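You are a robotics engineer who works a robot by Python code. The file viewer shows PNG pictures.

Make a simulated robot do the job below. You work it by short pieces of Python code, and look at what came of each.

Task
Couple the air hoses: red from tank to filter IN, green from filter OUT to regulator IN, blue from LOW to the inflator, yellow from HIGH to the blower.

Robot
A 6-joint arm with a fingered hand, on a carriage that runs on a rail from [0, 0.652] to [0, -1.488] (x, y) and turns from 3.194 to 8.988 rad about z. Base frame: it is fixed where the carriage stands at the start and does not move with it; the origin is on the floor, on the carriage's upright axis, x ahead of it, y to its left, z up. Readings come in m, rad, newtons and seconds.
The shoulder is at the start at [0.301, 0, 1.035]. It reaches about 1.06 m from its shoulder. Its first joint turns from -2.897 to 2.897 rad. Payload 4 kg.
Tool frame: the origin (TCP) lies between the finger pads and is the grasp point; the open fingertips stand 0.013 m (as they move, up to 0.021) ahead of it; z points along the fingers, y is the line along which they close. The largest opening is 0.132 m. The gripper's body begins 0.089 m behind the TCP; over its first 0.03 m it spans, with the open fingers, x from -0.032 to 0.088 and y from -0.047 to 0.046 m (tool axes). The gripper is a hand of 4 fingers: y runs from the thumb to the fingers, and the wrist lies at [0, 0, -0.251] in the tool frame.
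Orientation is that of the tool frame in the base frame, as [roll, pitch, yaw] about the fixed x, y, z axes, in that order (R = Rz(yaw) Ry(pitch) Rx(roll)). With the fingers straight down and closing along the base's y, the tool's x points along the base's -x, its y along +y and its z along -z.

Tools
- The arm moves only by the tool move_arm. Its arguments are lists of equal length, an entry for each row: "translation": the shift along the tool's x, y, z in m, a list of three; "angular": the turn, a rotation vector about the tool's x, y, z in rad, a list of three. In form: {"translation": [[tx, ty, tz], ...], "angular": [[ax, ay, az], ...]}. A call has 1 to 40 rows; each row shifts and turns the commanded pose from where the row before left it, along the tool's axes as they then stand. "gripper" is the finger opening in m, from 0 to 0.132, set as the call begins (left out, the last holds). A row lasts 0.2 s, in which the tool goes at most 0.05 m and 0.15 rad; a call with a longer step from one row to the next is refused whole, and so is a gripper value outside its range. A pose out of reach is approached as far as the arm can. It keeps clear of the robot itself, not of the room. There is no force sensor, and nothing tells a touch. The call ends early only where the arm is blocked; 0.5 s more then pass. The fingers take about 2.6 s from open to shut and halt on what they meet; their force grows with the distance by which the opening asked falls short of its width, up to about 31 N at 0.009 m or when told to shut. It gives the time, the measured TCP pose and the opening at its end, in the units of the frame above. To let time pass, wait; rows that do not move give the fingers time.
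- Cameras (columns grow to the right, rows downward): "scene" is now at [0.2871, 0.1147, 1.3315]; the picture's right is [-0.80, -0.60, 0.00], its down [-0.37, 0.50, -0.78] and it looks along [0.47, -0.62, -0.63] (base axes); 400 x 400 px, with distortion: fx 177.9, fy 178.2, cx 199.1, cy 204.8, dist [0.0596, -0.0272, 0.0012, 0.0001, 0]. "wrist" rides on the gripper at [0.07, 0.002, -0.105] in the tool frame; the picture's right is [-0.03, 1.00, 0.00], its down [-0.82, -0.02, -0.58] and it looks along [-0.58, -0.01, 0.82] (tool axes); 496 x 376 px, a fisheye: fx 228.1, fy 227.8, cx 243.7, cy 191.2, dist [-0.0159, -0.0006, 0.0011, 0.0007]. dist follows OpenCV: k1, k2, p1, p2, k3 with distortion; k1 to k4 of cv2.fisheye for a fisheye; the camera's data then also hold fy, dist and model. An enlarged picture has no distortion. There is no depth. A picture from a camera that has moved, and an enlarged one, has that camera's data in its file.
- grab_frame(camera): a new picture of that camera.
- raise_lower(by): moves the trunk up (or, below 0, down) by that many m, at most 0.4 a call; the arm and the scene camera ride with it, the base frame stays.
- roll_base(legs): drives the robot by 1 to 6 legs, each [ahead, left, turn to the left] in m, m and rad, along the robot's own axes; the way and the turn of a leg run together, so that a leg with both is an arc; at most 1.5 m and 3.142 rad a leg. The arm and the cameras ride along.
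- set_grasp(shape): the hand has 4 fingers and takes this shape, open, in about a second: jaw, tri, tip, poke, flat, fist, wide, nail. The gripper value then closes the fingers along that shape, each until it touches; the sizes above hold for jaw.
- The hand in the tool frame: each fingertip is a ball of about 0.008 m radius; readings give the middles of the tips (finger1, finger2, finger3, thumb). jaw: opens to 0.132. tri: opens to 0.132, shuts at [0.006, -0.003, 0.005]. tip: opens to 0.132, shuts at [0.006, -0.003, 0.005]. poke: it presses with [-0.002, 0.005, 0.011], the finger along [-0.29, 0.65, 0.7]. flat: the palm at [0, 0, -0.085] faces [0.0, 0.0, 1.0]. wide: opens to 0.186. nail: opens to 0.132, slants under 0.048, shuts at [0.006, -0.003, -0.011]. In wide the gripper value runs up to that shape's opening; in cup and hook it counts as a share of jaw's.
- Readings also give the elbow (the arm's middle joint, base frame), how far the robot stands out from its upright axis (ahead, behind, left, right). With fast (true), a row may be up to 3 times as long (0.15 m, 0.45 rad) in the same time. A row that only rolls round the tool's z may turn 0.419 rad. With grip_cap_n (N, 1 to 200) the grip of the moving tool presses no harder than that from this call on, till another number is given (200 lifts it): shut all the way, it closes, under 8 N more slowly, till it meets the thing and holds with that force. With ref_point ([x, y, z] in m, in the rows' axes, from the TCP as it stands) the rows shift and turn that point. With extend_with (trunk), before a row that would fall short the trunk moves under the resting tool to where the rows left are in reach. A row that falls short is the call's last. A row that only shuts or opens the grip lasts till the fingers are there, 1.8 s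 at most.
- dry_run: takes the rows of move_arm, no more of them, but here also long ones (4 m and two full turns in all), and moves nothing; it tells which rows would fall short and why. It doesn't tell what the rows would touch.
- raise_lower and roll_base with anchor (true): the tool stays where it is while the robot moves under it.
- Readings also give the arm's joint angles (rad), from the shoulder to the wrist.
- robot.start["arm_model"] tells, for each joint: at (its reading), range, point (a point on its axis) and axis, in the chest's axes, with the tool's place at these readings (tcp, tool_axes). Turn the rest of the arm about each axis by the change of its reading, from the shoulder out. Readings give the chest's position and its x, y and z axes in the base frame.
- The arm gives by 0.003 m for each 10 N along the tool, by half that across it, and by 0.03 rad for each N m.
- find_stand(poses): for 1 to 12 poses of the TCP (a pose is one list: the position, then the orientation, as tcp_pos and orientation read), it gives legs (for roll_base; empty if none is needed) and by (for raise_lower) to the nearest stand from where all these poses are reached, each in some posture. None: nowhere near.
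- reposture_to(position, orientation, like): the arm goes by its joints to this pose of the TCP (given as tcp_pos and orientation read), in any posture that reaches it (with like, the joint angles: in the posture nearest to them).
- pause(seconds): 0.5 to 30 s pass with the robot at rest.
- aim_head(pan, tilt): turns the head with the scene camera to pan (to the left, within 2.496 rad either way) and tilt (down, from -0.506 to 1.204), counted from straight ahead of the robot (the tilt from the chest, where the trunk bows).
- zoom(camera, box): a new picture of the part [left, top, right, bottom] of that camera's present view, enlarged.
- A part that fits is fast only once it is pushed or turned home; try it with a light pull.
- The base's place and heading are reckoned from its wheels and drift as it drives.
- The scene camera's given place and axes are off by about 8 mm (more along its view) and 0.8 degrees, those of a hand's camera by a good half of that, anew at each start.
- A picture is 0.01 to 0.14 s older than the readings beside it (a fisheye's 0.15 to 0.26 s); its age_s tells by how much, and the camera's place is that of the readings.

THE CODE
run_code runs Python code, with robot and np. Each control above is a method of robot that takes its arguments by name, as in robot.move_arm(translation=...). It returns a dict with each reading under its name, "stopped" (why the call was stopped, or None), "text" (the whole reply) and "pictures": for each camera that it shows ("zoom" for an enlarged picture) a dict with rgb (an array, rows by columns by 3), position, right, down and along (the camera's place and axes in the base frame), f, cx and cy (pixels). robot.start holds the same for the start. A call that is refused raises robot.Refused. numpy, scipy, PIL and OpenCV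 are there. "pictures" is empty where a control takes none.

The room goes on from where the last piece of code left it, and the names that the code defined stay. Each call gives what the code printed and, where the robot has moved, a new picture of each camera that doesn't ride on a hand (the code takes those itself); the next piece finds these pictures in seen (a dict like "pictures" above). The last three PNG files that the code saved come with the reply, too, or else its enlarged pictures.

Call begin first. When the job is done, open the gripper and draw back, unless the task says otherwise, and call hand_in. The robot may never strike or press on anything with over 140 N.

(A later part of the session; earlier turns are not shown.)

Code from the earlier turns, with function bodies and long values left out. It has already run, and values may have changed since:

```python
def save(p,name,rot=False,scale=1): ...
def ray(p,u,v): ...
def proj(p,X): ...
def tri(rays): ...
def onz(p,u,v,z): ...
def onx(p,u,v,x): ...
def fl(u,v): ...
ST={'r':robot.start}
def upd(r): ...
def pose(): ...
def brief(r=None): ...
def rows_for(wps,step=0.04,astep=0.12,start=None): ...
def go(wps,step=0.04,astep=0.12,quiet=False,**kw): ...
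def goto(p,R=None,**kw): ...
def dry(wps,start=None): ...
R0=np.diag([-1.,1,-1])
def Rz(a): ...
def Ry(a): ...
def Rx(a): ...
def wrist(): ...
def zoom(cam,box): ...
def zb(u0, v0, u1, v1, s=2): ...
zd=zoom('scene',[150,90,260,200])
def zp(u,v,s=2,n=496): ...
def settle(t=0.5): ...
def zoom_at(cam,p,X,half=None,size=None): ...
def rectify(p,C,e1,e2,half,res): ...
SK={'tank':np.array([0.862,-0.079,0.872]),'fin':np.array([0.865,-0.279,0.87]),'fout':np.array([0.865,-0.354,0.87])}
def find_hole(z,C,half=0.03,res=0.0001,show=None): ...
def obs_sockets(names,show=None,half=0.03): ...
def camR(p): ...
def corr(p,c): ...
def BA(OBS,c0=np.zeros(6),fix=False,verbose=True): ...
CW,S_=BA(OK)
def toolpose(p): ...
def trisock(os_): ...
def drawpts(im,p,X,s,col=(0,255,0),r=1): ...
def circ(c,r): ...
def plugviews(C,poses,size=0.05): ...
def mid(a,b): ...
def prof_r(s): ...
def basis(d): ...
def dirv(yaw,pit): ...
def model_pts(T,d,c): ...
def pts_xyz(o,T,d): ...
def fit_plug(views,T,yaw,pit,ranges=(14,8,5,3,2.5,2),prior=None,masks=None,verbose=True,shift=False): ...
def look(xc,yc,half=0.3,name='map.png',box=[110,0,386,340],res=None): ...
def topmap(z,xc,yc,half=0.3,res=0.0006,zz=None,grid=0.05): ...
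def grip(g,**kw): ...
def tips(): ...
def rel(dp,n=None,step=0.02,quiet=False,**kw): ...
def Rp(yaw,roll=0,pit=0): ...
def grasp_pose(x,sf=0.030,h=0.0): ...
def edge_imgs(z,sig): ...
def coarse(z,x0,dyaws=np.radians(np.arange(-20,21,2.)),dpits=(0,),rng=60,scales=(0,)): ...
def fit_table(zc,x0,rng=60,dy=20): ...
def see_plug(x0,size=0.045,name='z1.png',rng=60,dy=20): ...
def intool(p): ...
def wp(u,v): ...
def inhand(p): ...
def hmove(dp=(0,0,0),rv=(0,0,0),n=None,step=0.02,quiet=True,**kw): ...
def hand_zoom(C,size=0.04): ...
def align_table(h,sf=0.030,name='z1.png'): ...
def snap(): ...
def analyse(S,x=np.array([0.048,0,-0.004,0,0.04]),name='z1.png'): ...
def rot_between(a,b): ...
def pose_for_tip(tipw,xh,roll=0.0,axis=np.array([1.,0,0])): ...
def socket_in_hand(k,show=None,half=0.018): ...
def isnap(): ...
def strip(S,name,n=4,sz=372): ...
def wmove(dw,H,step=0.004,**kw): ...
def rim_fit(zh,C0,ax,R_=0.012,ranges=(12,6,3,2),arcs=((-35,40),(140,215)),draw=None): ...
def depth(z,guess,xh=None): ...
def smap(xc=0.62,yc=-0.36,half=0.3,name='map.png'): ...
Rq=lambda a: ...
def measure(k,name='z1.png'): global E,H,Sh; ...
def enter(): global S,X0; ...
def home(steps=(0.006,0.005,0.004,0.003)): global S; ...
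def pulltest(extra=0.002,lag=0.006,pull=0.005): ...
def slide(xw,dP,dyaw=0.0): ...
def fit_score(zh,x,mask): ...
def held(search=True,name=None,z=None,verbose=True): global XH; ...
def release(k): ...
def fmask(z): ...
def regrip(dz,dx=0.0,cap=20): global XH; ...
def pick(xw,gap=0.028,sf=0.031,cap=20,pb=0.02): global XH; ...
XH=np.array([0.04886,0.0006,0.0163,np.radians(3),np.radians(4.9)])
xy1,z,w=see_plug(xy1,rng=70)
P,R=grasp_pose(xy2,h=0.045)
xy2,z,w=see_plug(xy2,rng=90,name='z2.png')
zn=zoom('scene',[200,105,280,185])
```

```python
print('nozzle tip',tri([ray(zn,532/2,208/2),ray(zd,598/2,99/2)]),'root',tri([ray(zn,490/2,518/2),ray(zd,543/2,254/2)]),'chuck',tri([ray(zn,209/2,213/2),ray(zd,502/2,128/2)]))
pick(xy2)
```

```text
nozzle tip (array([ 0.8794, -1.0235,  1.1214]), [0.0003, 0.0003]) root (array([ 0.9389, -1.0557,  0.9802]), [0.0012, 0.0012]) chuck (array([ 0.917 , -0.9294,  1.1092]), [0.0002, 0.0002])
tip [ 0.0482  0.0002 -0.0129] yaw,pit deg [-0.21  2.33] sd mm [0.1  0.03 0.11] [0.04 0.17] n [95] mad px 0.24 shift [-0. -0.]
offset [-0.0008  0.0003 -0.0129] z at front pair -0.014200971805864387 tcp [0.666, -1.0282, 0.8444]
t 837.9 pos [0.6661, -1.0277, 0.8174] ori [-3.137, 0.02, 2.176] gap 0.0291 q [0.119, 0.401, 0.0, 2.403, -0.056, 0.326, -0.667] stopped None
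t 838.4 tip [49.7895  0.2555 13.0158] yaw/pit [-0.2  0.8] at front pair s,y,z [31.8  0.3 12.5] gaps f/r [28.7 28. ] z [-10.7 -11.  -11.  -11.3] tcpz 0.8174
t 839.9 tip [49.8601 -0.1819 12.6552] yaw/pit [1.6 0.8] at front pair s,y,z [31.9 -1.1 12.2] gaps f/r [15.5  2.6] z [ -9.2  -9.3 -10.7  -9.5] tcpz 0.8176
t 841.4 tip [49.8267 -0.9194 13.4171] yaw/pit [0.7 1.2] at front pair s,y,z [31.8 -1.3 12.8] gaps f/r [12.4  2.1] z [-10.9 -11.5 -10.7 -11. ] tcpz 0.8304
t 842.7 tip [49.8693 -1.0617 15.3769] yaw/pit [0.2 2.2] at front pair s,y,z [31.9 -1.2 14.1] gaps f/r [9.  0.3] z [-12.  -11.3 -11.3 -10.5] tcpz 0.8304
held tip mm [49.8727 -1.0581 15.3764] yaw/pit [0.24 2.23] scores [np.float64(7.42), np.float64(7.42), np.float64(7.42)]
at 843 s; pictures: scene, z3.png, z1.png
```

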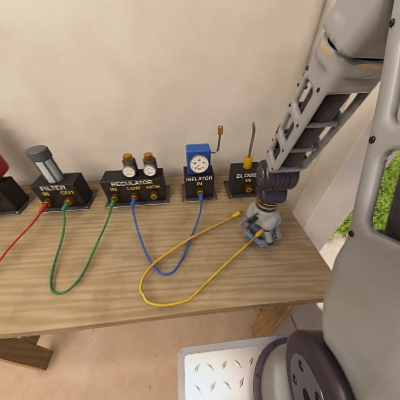

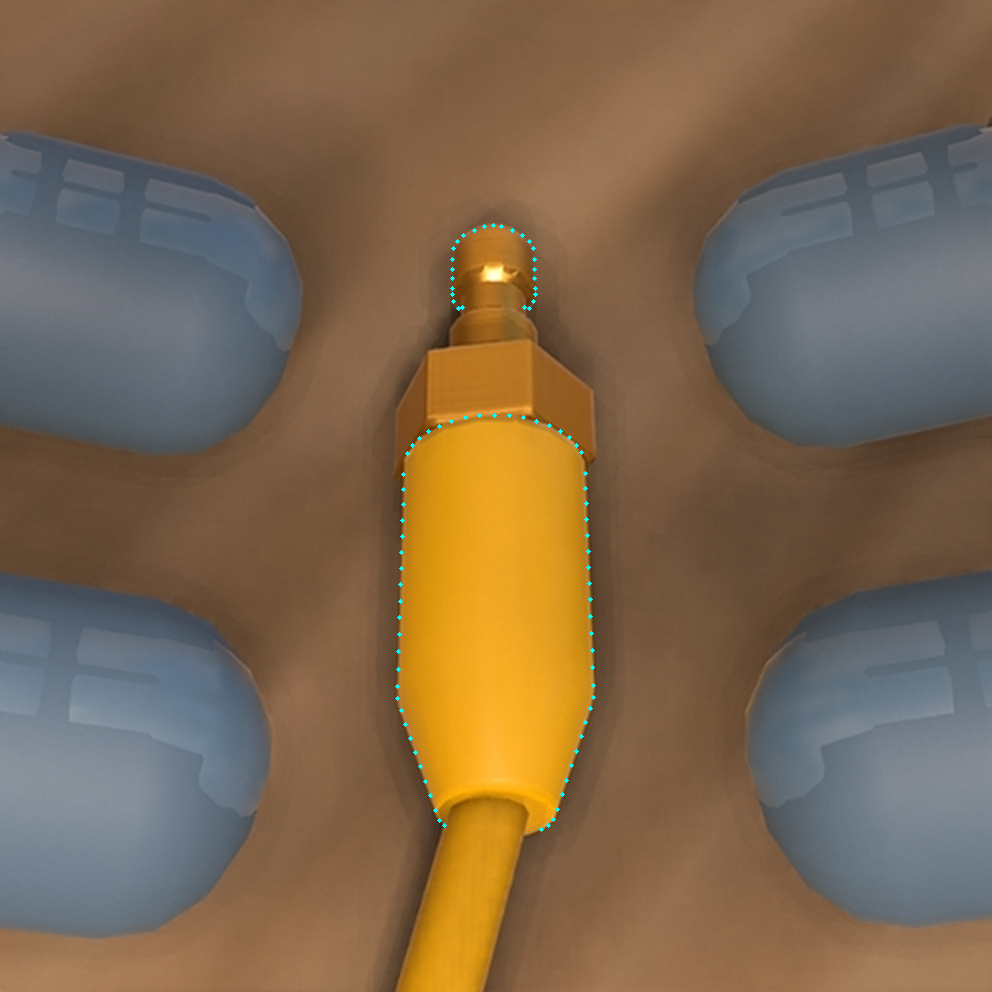

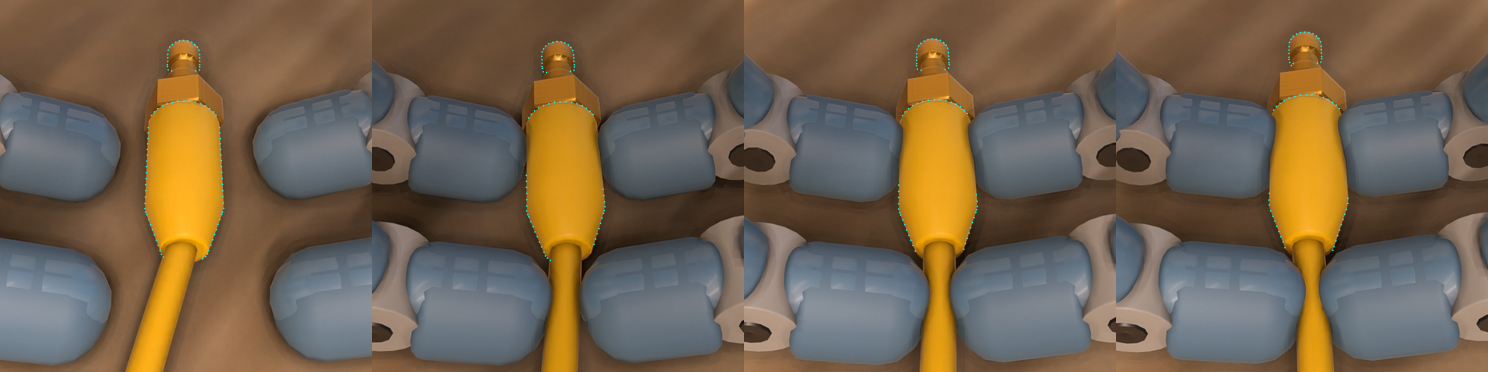

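```python
sc=robot.grab_frame(camera='scene')['pictures']['scene']
zw=zoom('scene',[240,60,380,240]); save(zw,'z1.png',False,2)
o1,d1=ray(zd,518/2,150/2)
for x in (1.08,1.10,1.13,1.16): print(x,o1+d1*(x-o1[0])/d1[0])
P,R=pose_for_tip(SK['blo']-[0.025,0,0],XH,roll=0.36); print(P,P+R@[0,0,-0.251])
dry([((0.70,-1.05,0.87),Rq(-35)),(P-[0.03,0,-0.01],R),(P+[0.05,0,0],R)])
```

```text
1.08 [ 1.08   -1.2359  1.0248]
1.1 [ 1.1    -1.2699  1.017 ]
1.13 [ 1.13   -1.321   1.0054]
1.16 [ 1.16   -1.3721  0.9938]
[ 0.7913 -1.0526  0.8589] [ 0.8011 -1.1409  1.0936]
every row is in reach
fingertips at the last pose, as now bent (base frame): [[0.824, -1.051, 0.873], [0.86, -1.047, 0.873], [0.86, -1.07, 0.864], [0.824, -1.067, 0.866]]
at 847 s; pictures: scene, z1.png
```

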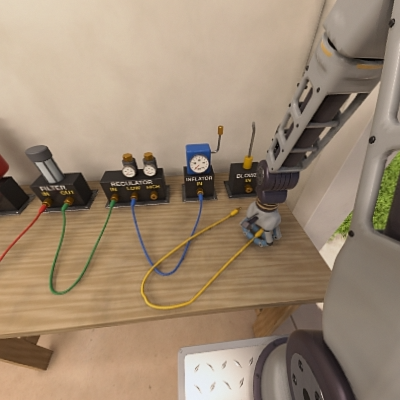

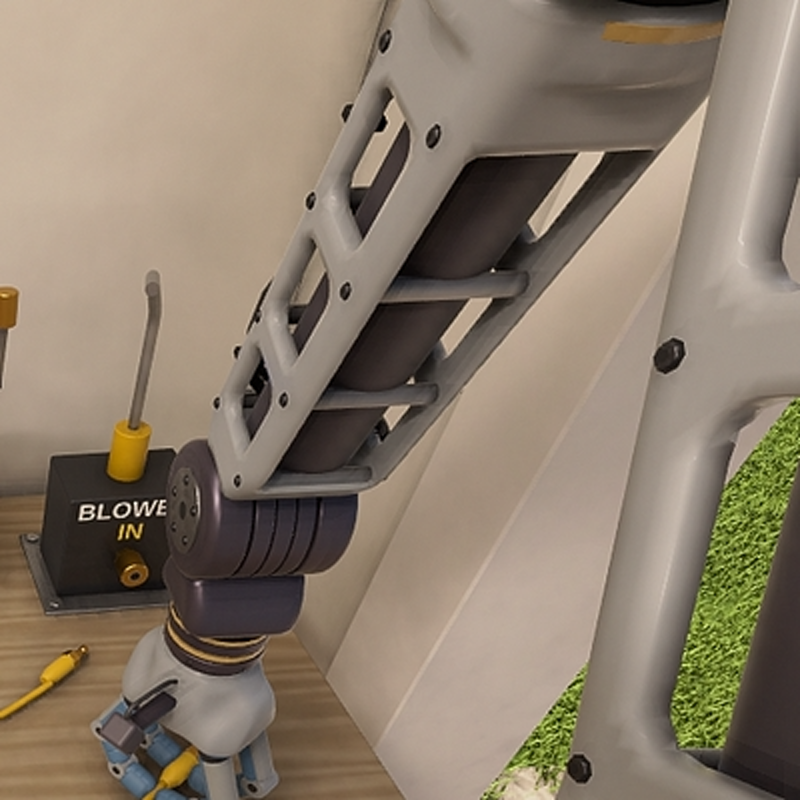

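```python
o2,d2=ray(zw,368/2,60/2)
t=np.linalg.solve(np.array([d1[:2],-d2[:2]]).T,(o2-o1)[:2]); Cn=o1+d1*t[0]; print('corner',Cn)
if Cn[1]<-1.25:
    hmove((0,0,0.03),step=0.008)
    go([((0.72,-1.055,0.875),Rq(-35)),(P+[-0.03,-0.005,0.012],Rp(np.radians(-12),roll=0.25)),(P-[0.01,0,0],R),(P,R)],step=0.012,astep=0.05)
    measure('blo'); save(wrist(),'w.png',True,2); save(zoom('scene',[200,90,330,230]),'z2.png',False,2)
```

```text
corner [ 1.0898 -1.2525  1.021 ]
t 854.9 pos [0.7917, -1.0532, 0.8583] ori [2.779, -0.043, -3.132] gap 0.0062 q [0.316, 0.583, 0.0, 1.908, 0.442, 0.86, -2.21] stopped None
held tip mm [51.0845 -1.2152 14.5368] yaw/pit [0.07 2.68] scores [np.float64(7.17), np.float64(7.17), np.float64(6.74)]
blo world by size [ 0.867  -1.0607  0.8718] rms 0.065 | tool [ 0.7904 -1.0548  0.8584] hand rot deg [20.78  2.42 -0.01]
bore - tip (world axes) mm [24.9369 -0.0309  2.3793] plug dir [ 1.     -0.0082  0.0028]
at 855 s; pictures: scene, z1.png, w.png, z2.png
```

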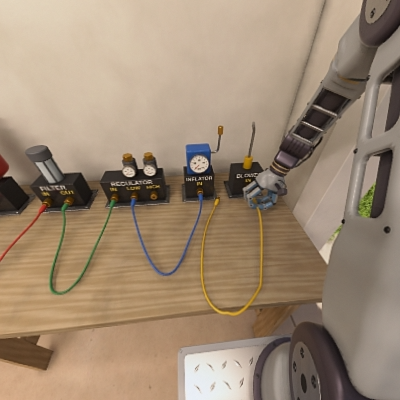

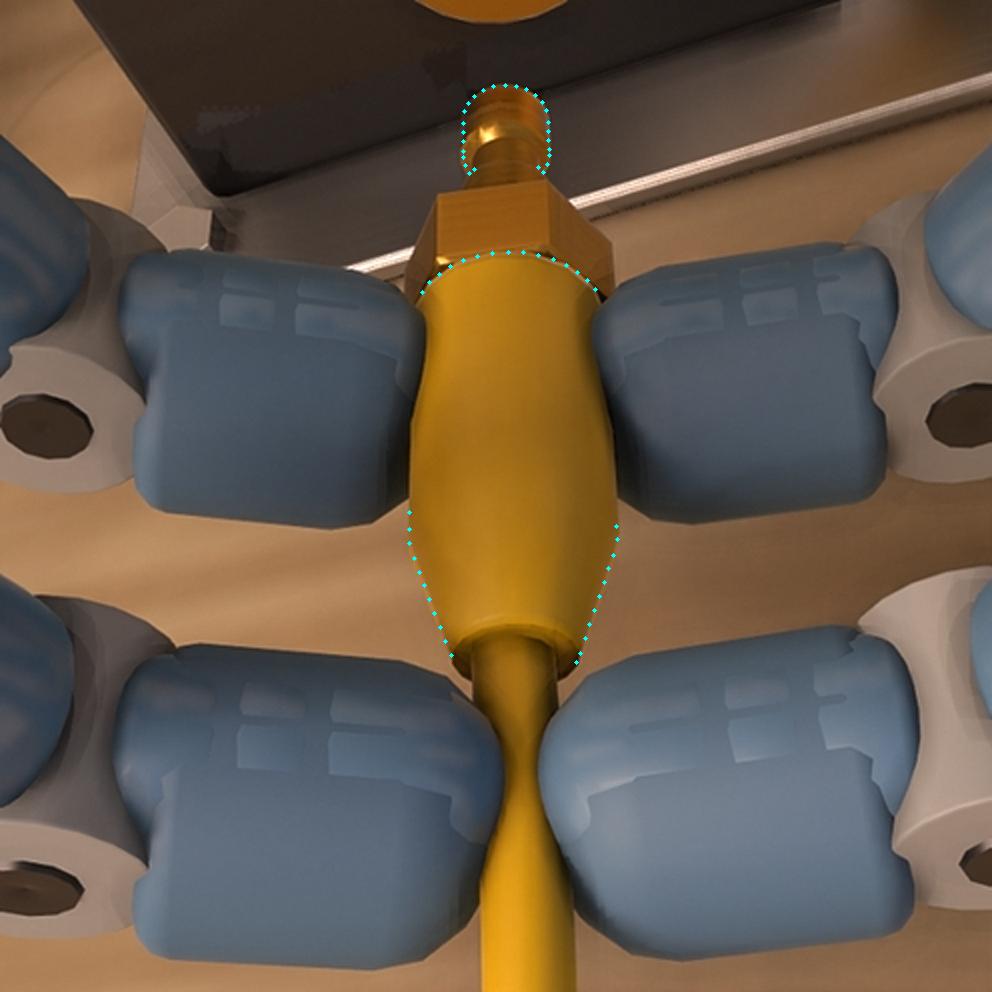

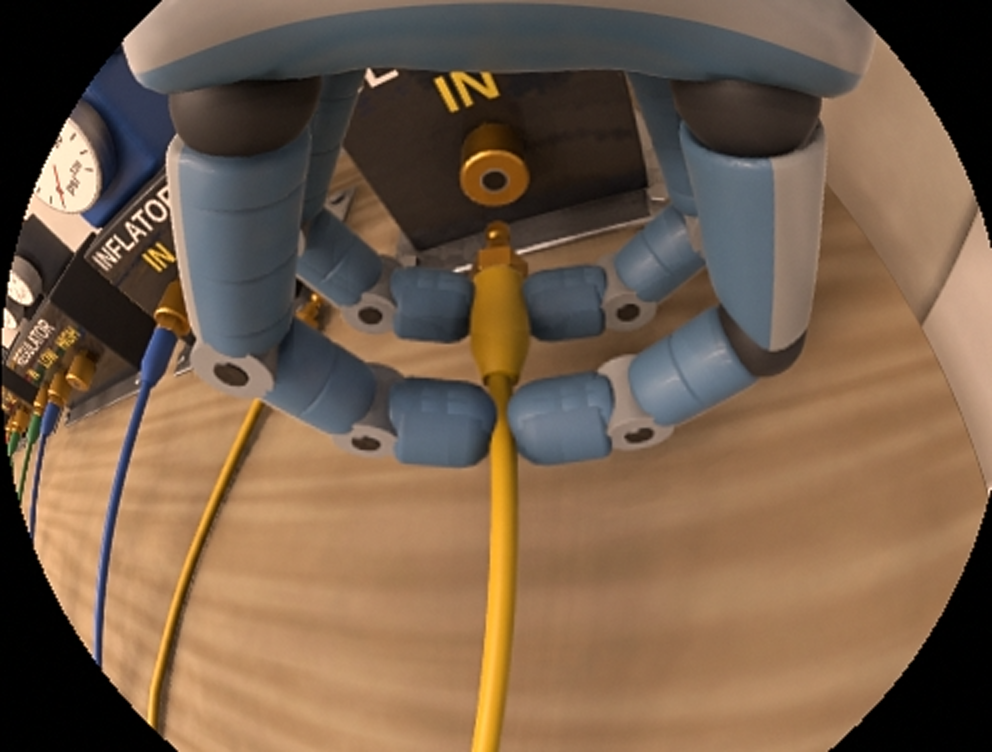

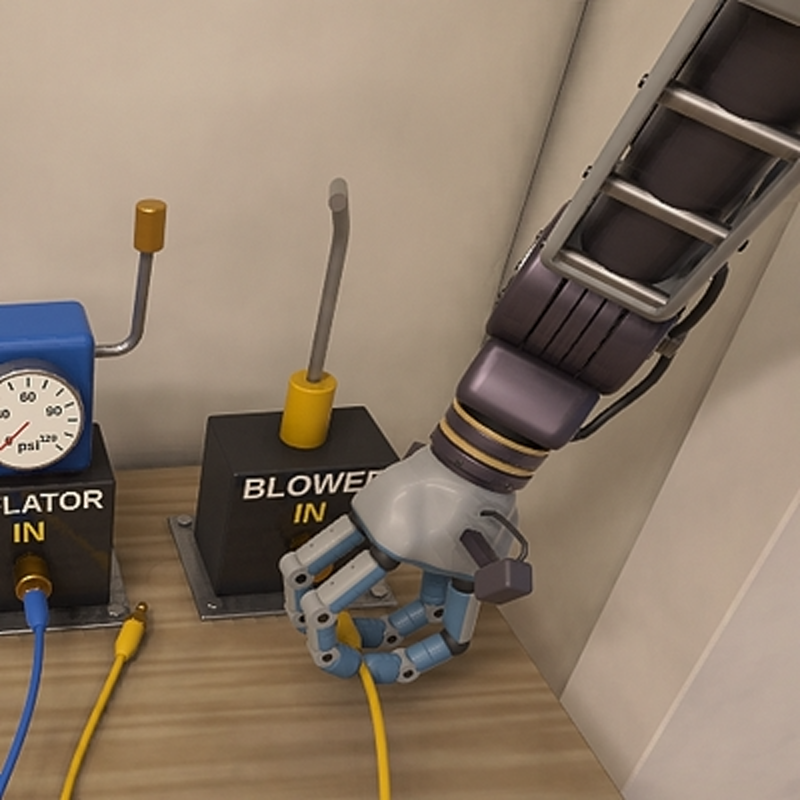

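```python
enter()
```

```text
[ 0.0206 -0.0007  0.0022]
[ 0.0236 -0.0002  0.0038]
[ 0.0282 -0.0016  0.0025]
[ 0.0309 -0.0004  0.0011]
at 861 s; pictures: scene, z1.png
```

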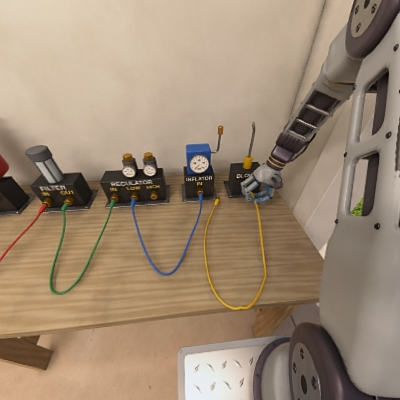

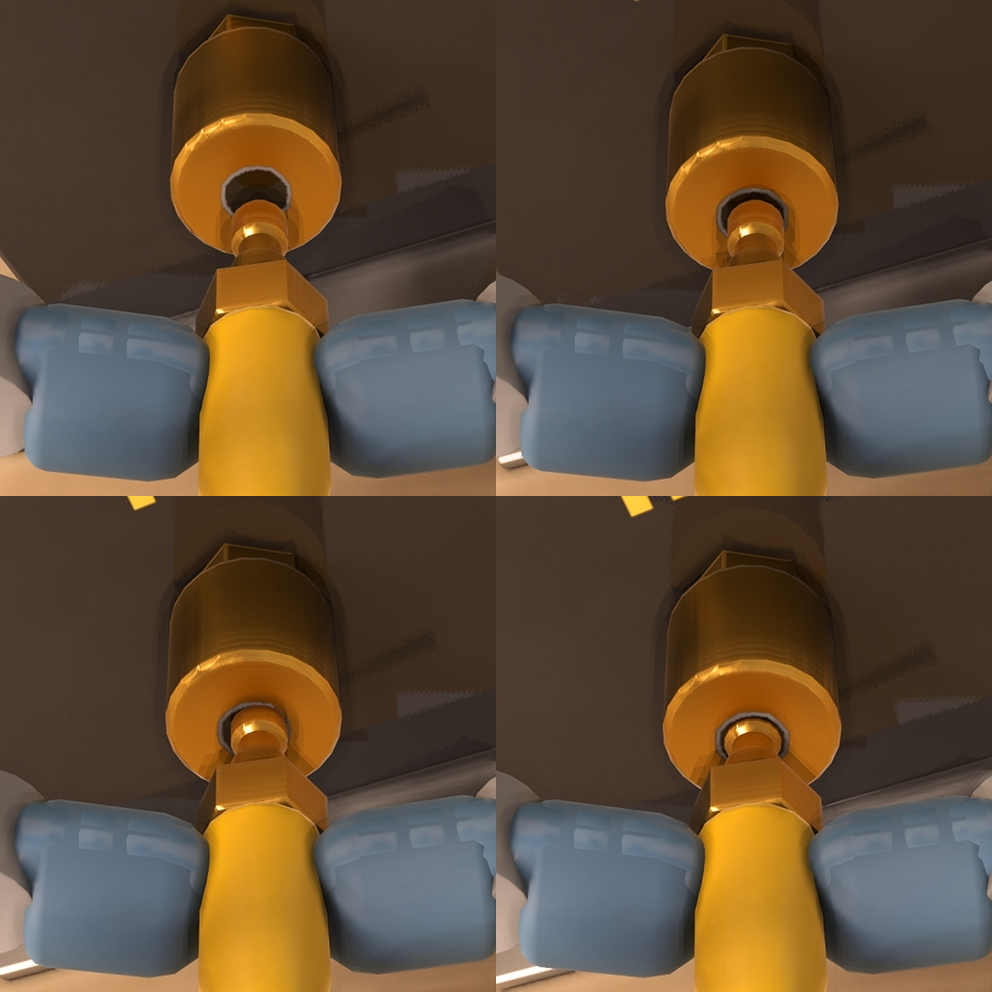

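```python
home()
```

```text
[ 0.0368 -0.0005  0.001 ] depth by readings 11.9
[ 0.0383 -0.0006  0.0018] depth by readings 13.4
[ 0.043  -0.0009  0.0006] depth by readings 18.1
[ 0.044  -0.0001  0.0006] depth by readings 19.1
at 866 s; pictures: scene, z1.png
```

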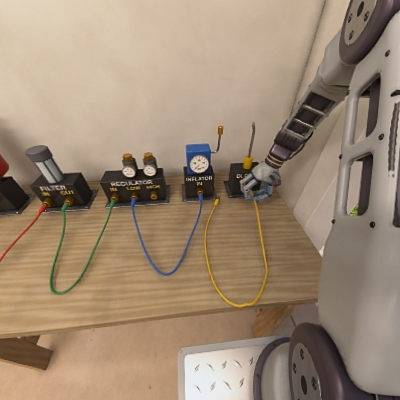

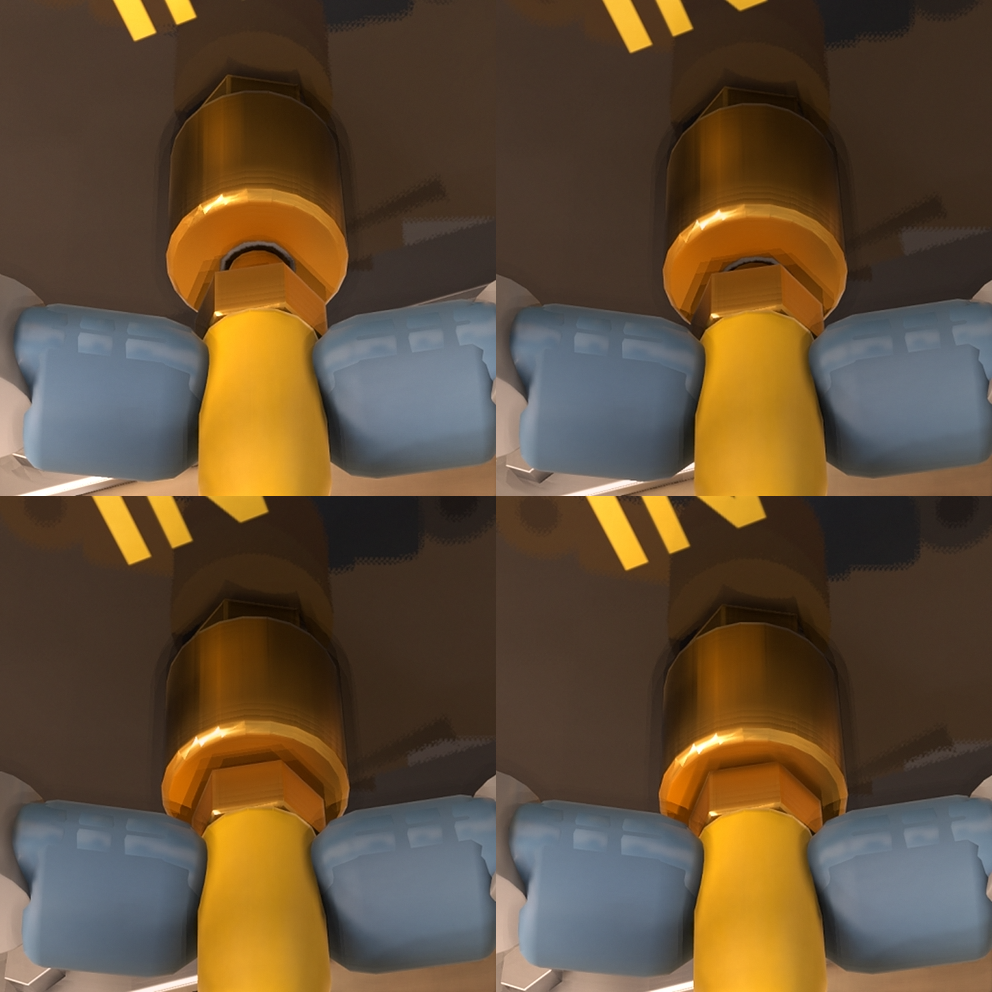

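```python
pulltest(lag=0.007)
```

```text
push depth by readings 19.4
eased depth by readings 19.5
pull depth by readings 17.7
eased depth by readings 19.1
at 872 s; pictures: scene, z1.png
```

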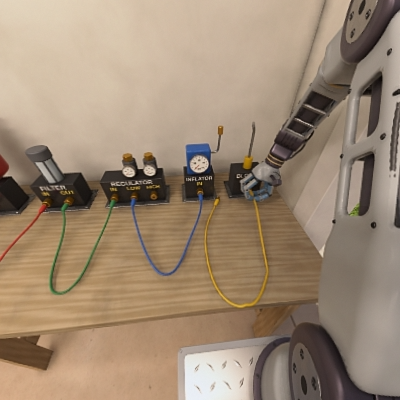

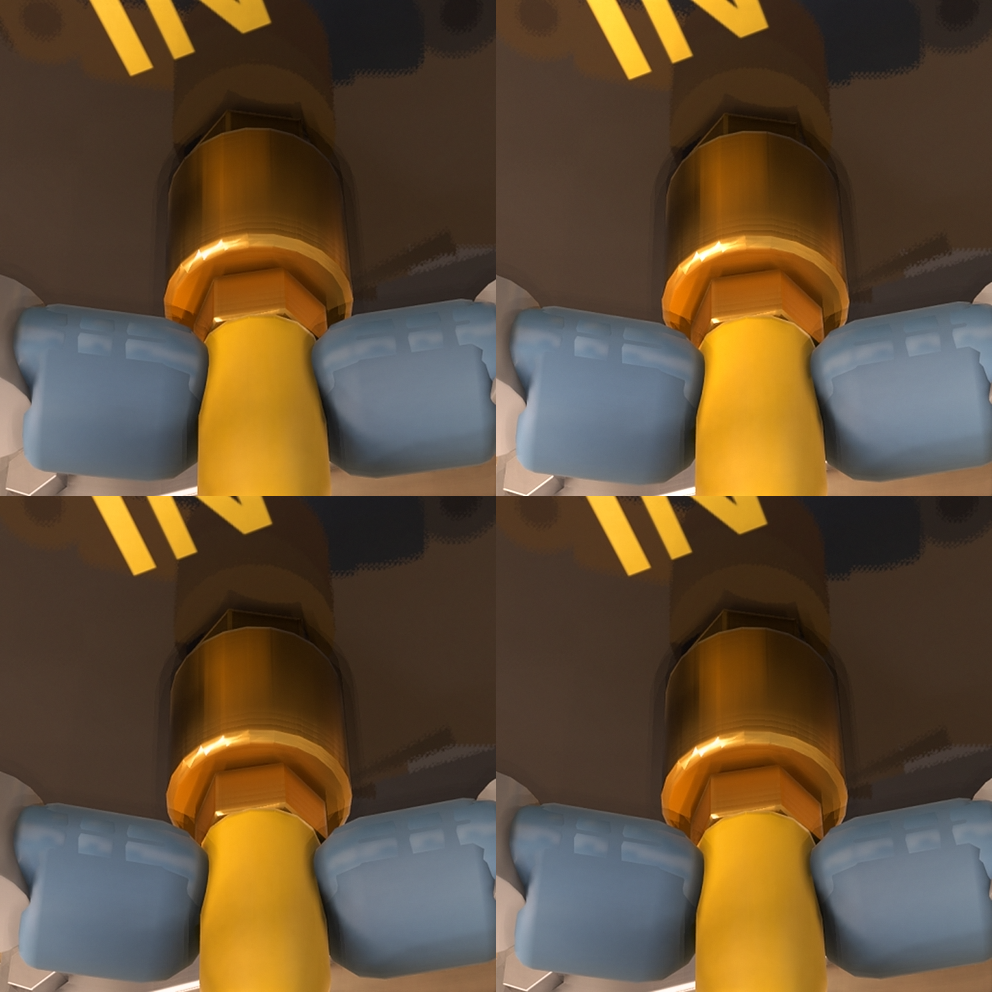

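```python
grip(0.028); settle(); print(ST['r']['tcp_pos'])
hmove((-0.022,0,0.036),step=0.01)
p,R=pose()
goto((0.735,p[1]+0.005,0.915),R,step=0.015)
goto((0.72,-1.04,0.95),R0,step=0.015,astep=0.08); settle()
w=wrist(); z=zoom_at('wrist',corr(w,CW),SK['blo']-[0.015,0,0],half=40); save(z,'z1.png',True); save(w,'z2.png',True,2)
```

```text
[0.8356, -1.0544, 0.8607]
t 876.5 pos [0.7364, -1.0629, 0.9148] ori [2.778, -0.042, -3.135] gap 0.0283 q [0.372, 0.4, 0.0, 2.035, 0.408, 0.923, -2.222] stopped None
t 877.9 pos [0.7194, -1.0396, 0.9513] ori [3.141, -0.001, 3.141] gap 0.0283 q [0.141, 0.215, 0.0, 2.145, -0.002, 0.782, -1.707] stopped None
at 878 s; pictures: scene, z1.png, z2.png
```

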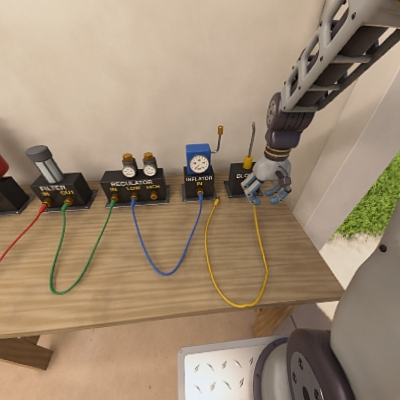

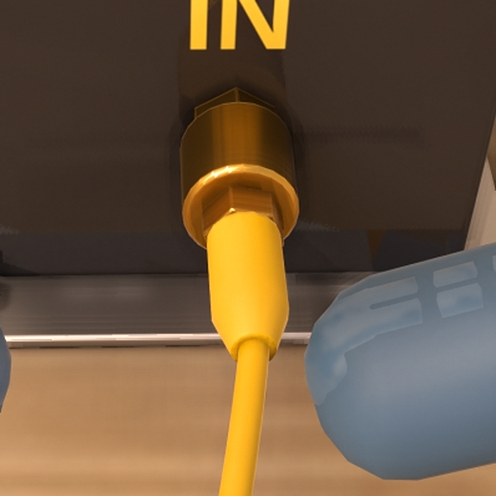

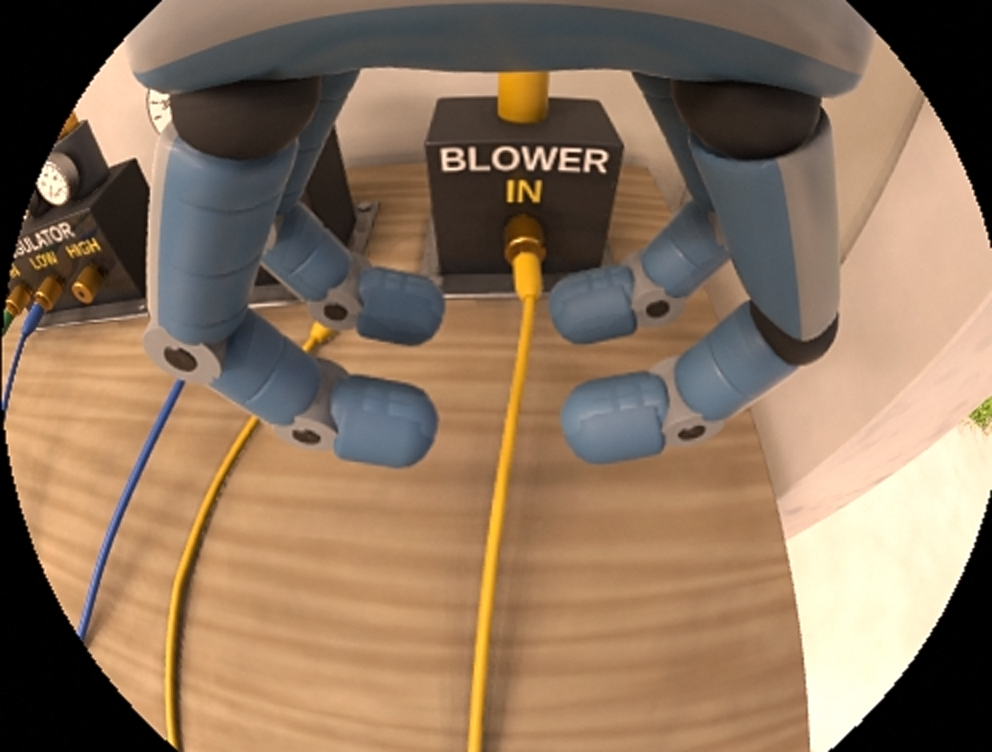

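```python
goto((0.69,-0.92,1.04),R0,gripper=0.132); 
z=look(0.68,-0.9,0.27)
w=wrist(); save(w,'z2.png',True,2)
```

```text
t 879.9 pos [0.689, -0.9172, 1.0381] ori [-3.137, 0.001, -3.136] gap 0.101 q [-0.159, 0.035, 0.0, 2.103, -0.003, 1.004, -1.412] stopped None
at 880 s; pictures: scene, map.png, z2.png
```

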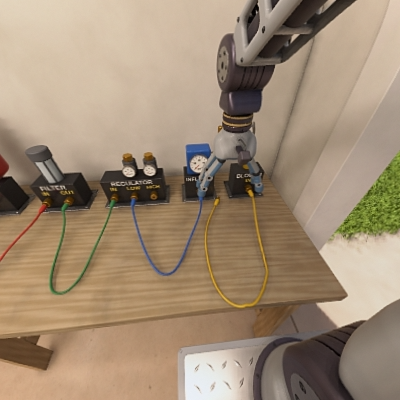

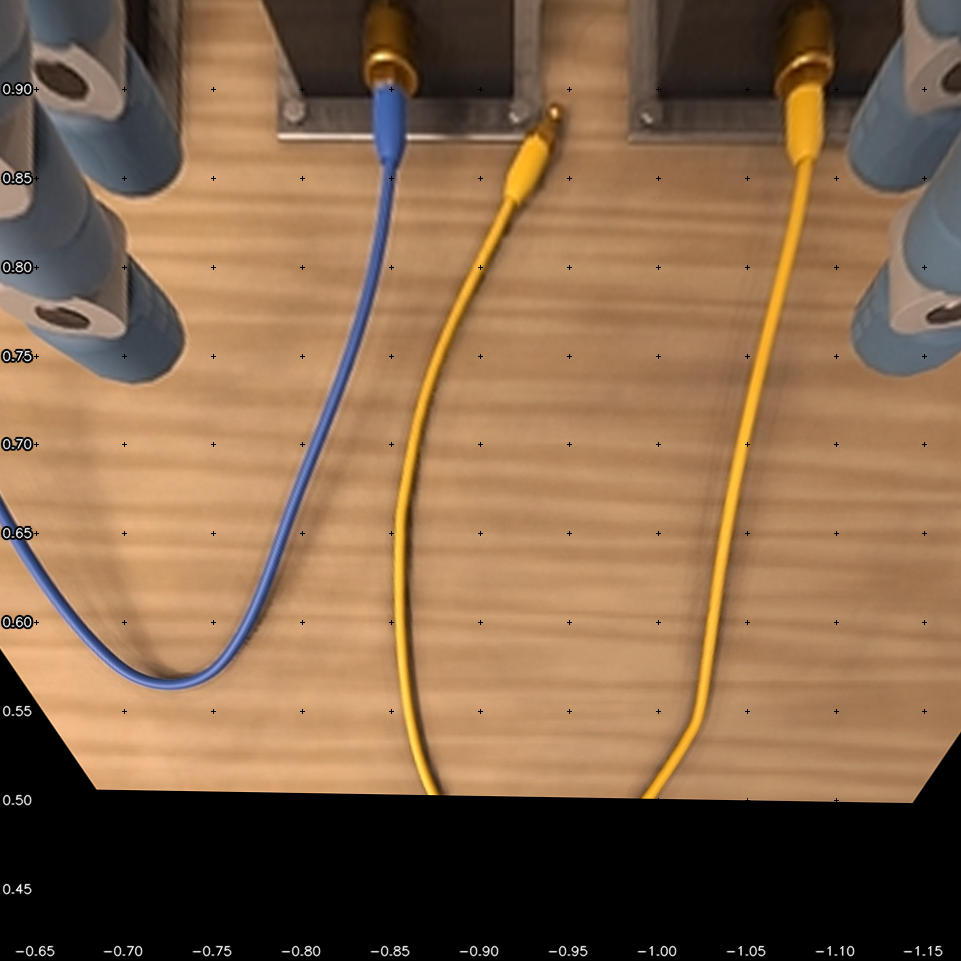

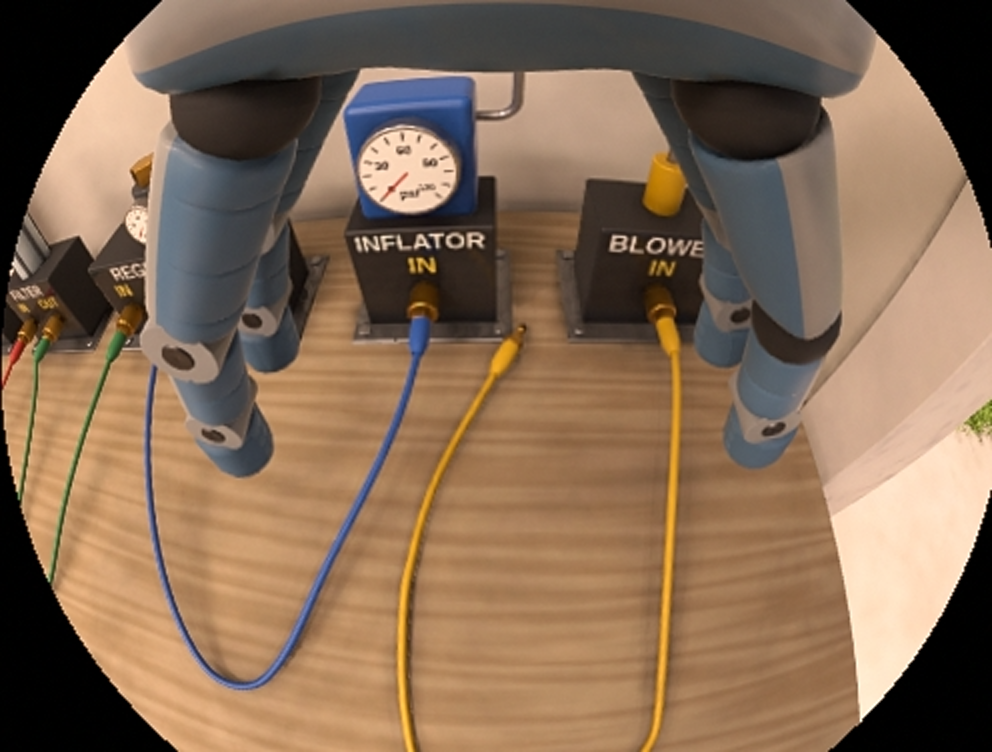

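```python
upd(robot.set_grasp(shape='jaw'))
x0=np.array([0.891,-0.943,0.83,np.radians(-24),0.04])
P,R=grasp_pose(x0,sf=0.075,h=0.06); print(P)
goto(P+[-0.02,-0.005,0.06],R,gripper=0.024); goto(P,R,step=0.015)
x,z,w=see_plug(x0,rng=90); print(x,np.degrees(x[3]))
save(w,'z2.png',True,2)
zs=zoom('scene',[170,100,290,220]); save(zs,'z3.png',False,2)
```

```text
[ 0.806  -0.9052  0.8955]
t 882.6 pos [0.7865, -0.9138, 0.955] ori [-3.138, -0.005, 2.718] gap 0.0802 q [-0.133, 0.342, 0.0, 1.939, 0.002, 0.864, -1.012] stopped None
t 884.1 pos [0.806, -0.9049, 0.8984] ori [3.14, 0.005, 2.72] gap 0.0232 q [-0.147, 0.461, 0.0, 1.932, -0.002, 0.745, -0.998] stopped None
coarse [ 0.889  -0.9429  0.8315 -0.4887  0.04  ] 6.7277680324243825
tip [ 0.8902 -0.9428  0.83  ] yaw,pit deg [-27.34   2.49] sd mm [0.17 0.08 0.19] [0.04 0.17] n [100] mad px 0.23 shift [-0. -0.]
[ 0.8902 -0.9428  0.83   -0.4772  0.0435] -27.342332496669208
at 885 s; pictures: scene, z1.png, z2.png, z3.png
```

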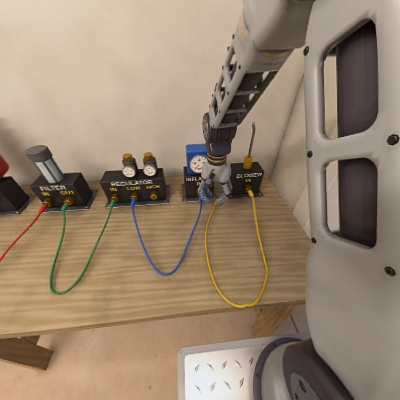

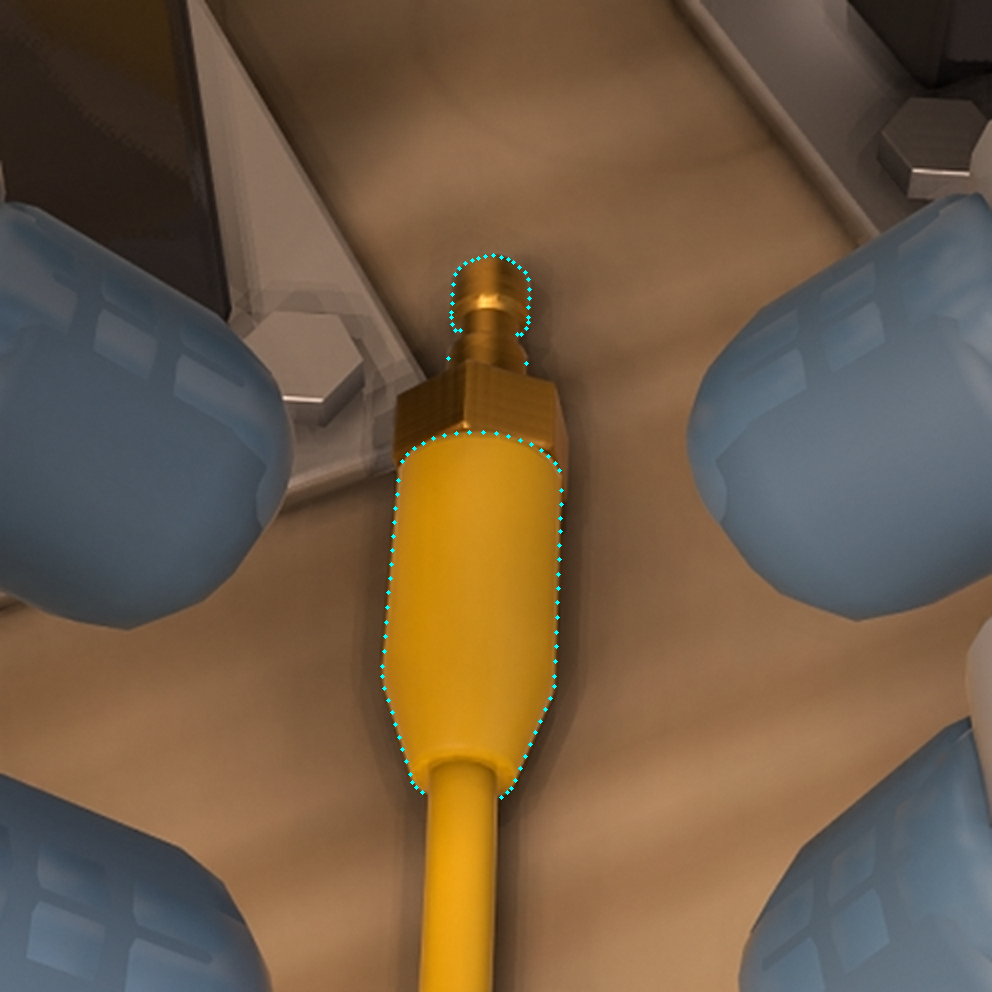

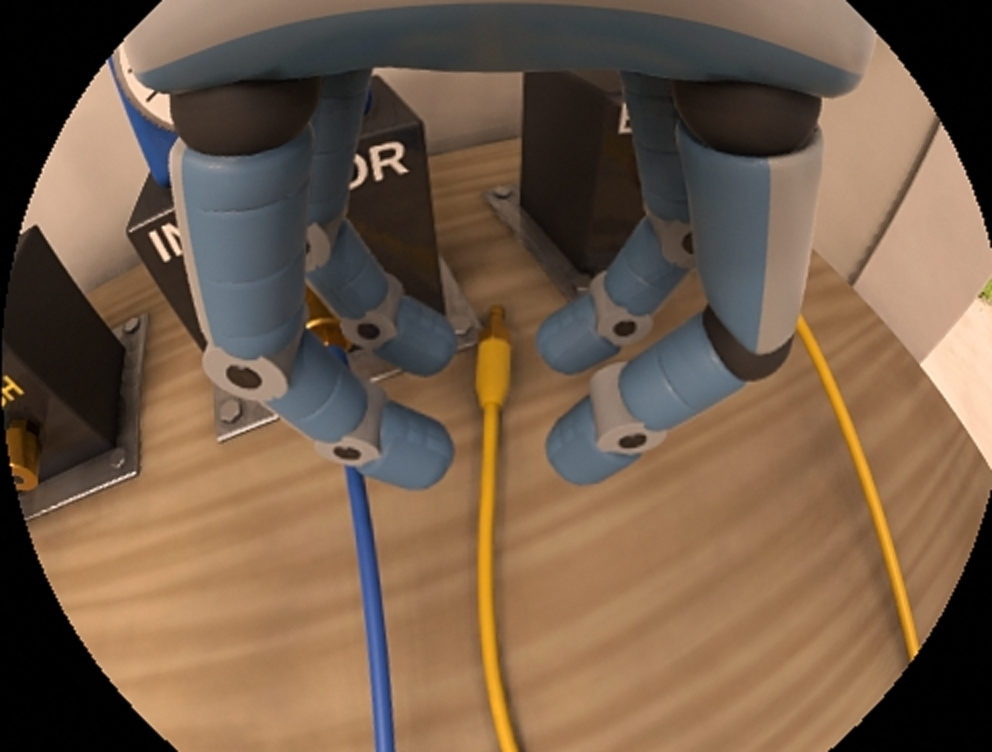

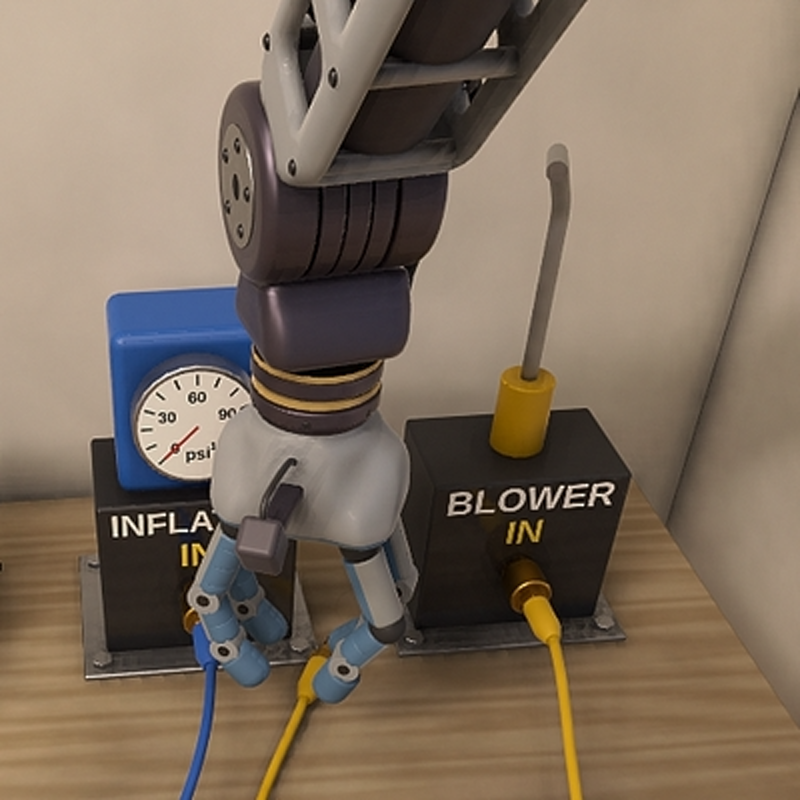

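```python
goto((0.70,-0.88,0.96),Rq(-4))
upd(robot.set_grasp(shape='nail'))
goto((0.655,-0.857,0.87),Rq(-3),gripper=0.022); settle(1.2)
z=look(0.67,-0.86,0.1,box=[130,40,366,300])
w=wrist(); save(w,'z2.png',True,2); brief(ST['r'])
```

```text
t 886.1 pos [0.6995, -0.8806, 0.9597] ori [3.141, 0.003, 3.079] gap 0.0235 q [-0.243, 0.176, 0.0, 2.166, 0.0, 0.796, -1.264] stopped None
t 888.1 pos [0.6552, -0.8558, 0.8707] ori [3.134, 0.003, 3.086] gap 0.0831 q [-0.333, 0.283, 0.0, 2.353, 0.01, 0.501, -1.187] stopped None
t 889.9 pos [0.6554, -0.8559, 0.8712] ori [3.134, 0.001, 3.087] gap 0.0209 q [-0.332, 0.281, 0.0, 2.353, 0.012, 0.503, -1.192] stopped None
at 890 s; pictures: scene, map.png, z2.png
```

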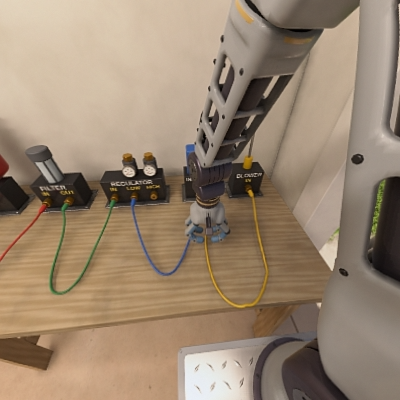

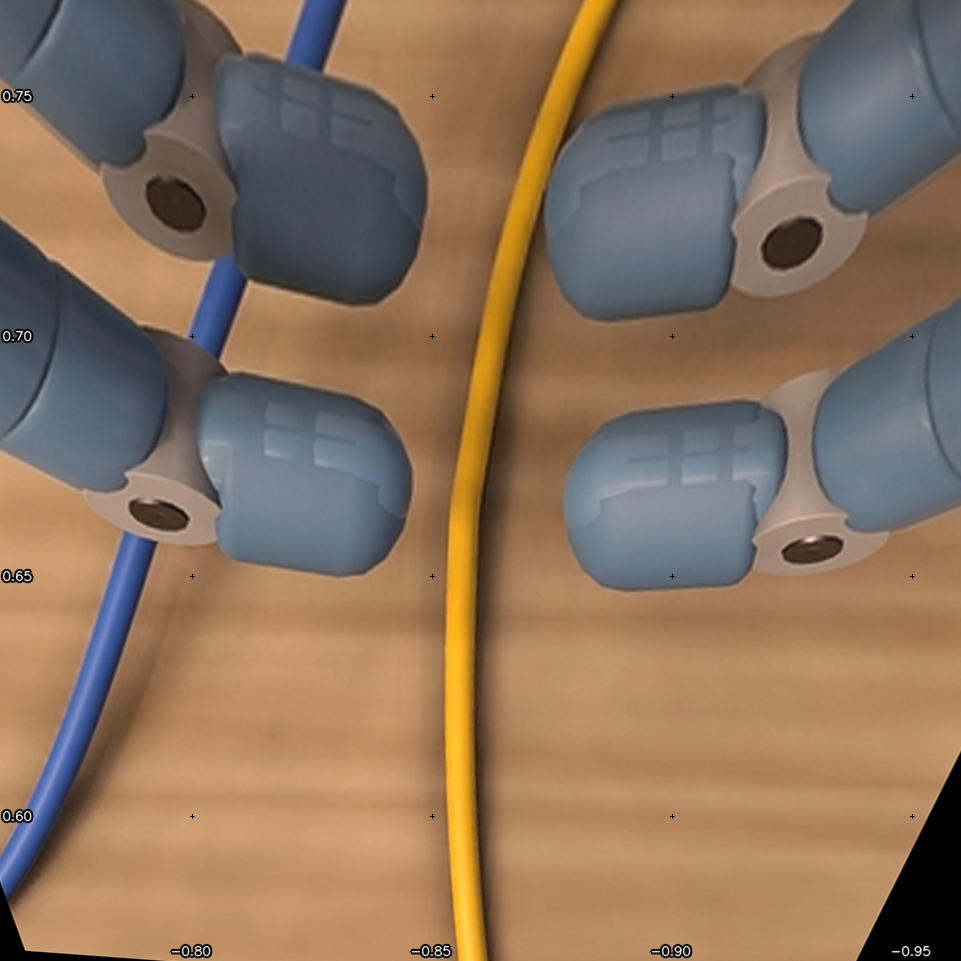

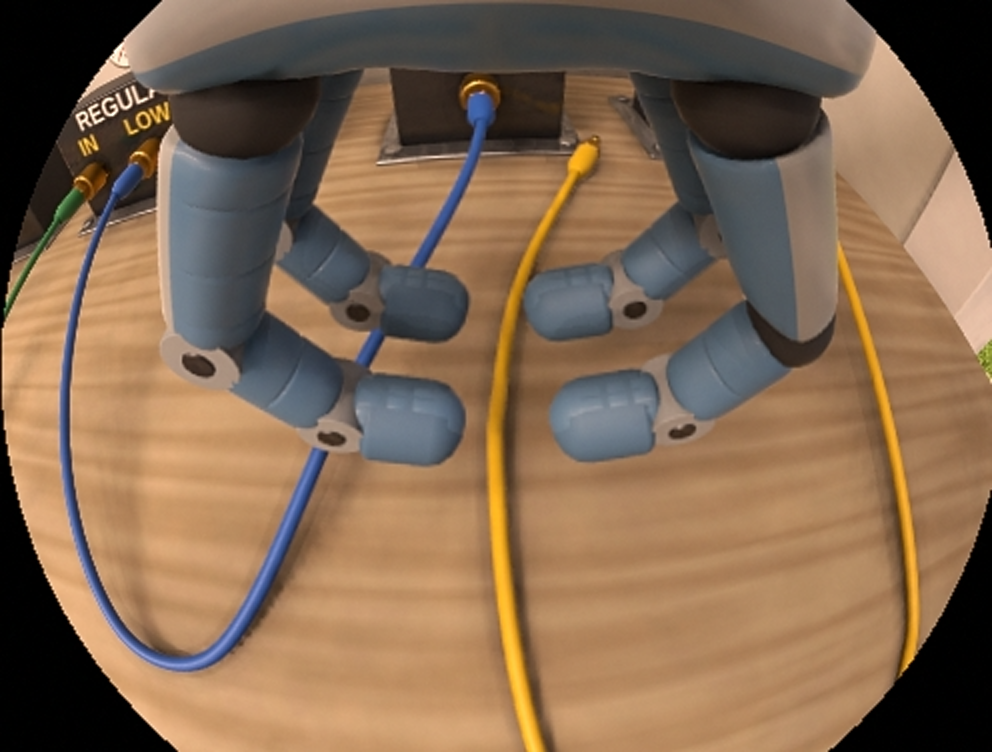

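```python
goto((0.655,-0.857,0.95),Rq(-3),quiet=True)
print({k:v for k,v in ST['r'].items() if k not in('pictures','text')})
r=upd(robot.roll_base(legs=[[0,0.33,0]])); print(r['text'])
dry([((0.645,-0.857,0.87),Rq(-3)),((0.645,-0.857,0.817),Rq(-3)),((0.58,-0.885,0.822),Rq(-3))])
```

```text
{'stopped': None, 'clock': 890.8, 'tcp_pos': [0.6561, -0.8566, 0.9475], 'orientation': [-3.14, 0.003, 3.088], 'finger_gap': 0.0211, 'shape': 'nail', 'fingertips': [[0.0176, 0.0184, -0.0106], [-0.0178, 0.0187, -0.0109], [-0.018, -0.0197, -0.0107], [0.0183, -0.0193, -0.0119]], 'joint angles': [-0.335, 0.126, 0.0, 2.276, -0.003, 0.738, -1.176], 'elbow': [0.3877, -0.9516, 1.4522], "joints allow a turn about the tool's z of": [4.189, -1.745], 'trunk travel left (down, up)': [-0.35, 0.278], 'robot x, y, heading': [-0.0008, -0.9817, 0.007], 'stands out': [0.716, 0.3, 1.864, 0.737], 'chest position': [0.3017, -0.9819, 1.0357], 'chest axes': [[1.0, 0.0032, 0.0], [-0.0032, 1.0, 0.0], [0.0, 0.0, 1.0]], 'head pan, tilt': [-0.099, 0.752]}
clock: 893.1
tcp_pos: [0.6555, -0.5233, 0.9481]
orientation: [-3.14, 0.001, 3.088]
finger_gap: 0.0211
shape: nail
fingertips: [[0.0176, 0.0184, -0.0106], [-0.0178, 0.0187, -0.0109], [-0.018, -0.0197, -0.0107], [0.0183, -0.0193, -0.0119]]
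joint angles: [-0.337, 0.126, 0.0, 2.274, -0.003, 0.74, -1.175]
elbow: [0.389, -0.618, 1.4522]
trunk travel left (down, up): [-0.35, 0.278]
robot x, y, heading: [0.0018, -0.6497, 0.003]
stands out: [0.716, 0.3, 1.532, 1.069]
chest position: [0.3001, -0.6479, 1.0352]
chest axes: [[1.0, 0.0032, 0.0], [-0.0032, 1.0, 0.0], [0.0, 0.0, 1.0]]
head pan, tilt: [-0.099, 0.752]
every row is in reach
fingertips at the last pose, as now bent (base frame): [[0.564, -0.866, 0.834], [0.6, -0.868, 0.834], [0.598, -0.906, 0.834], [0.562, -0.904, 0.834]]
at 893 s; pictures: scene
```

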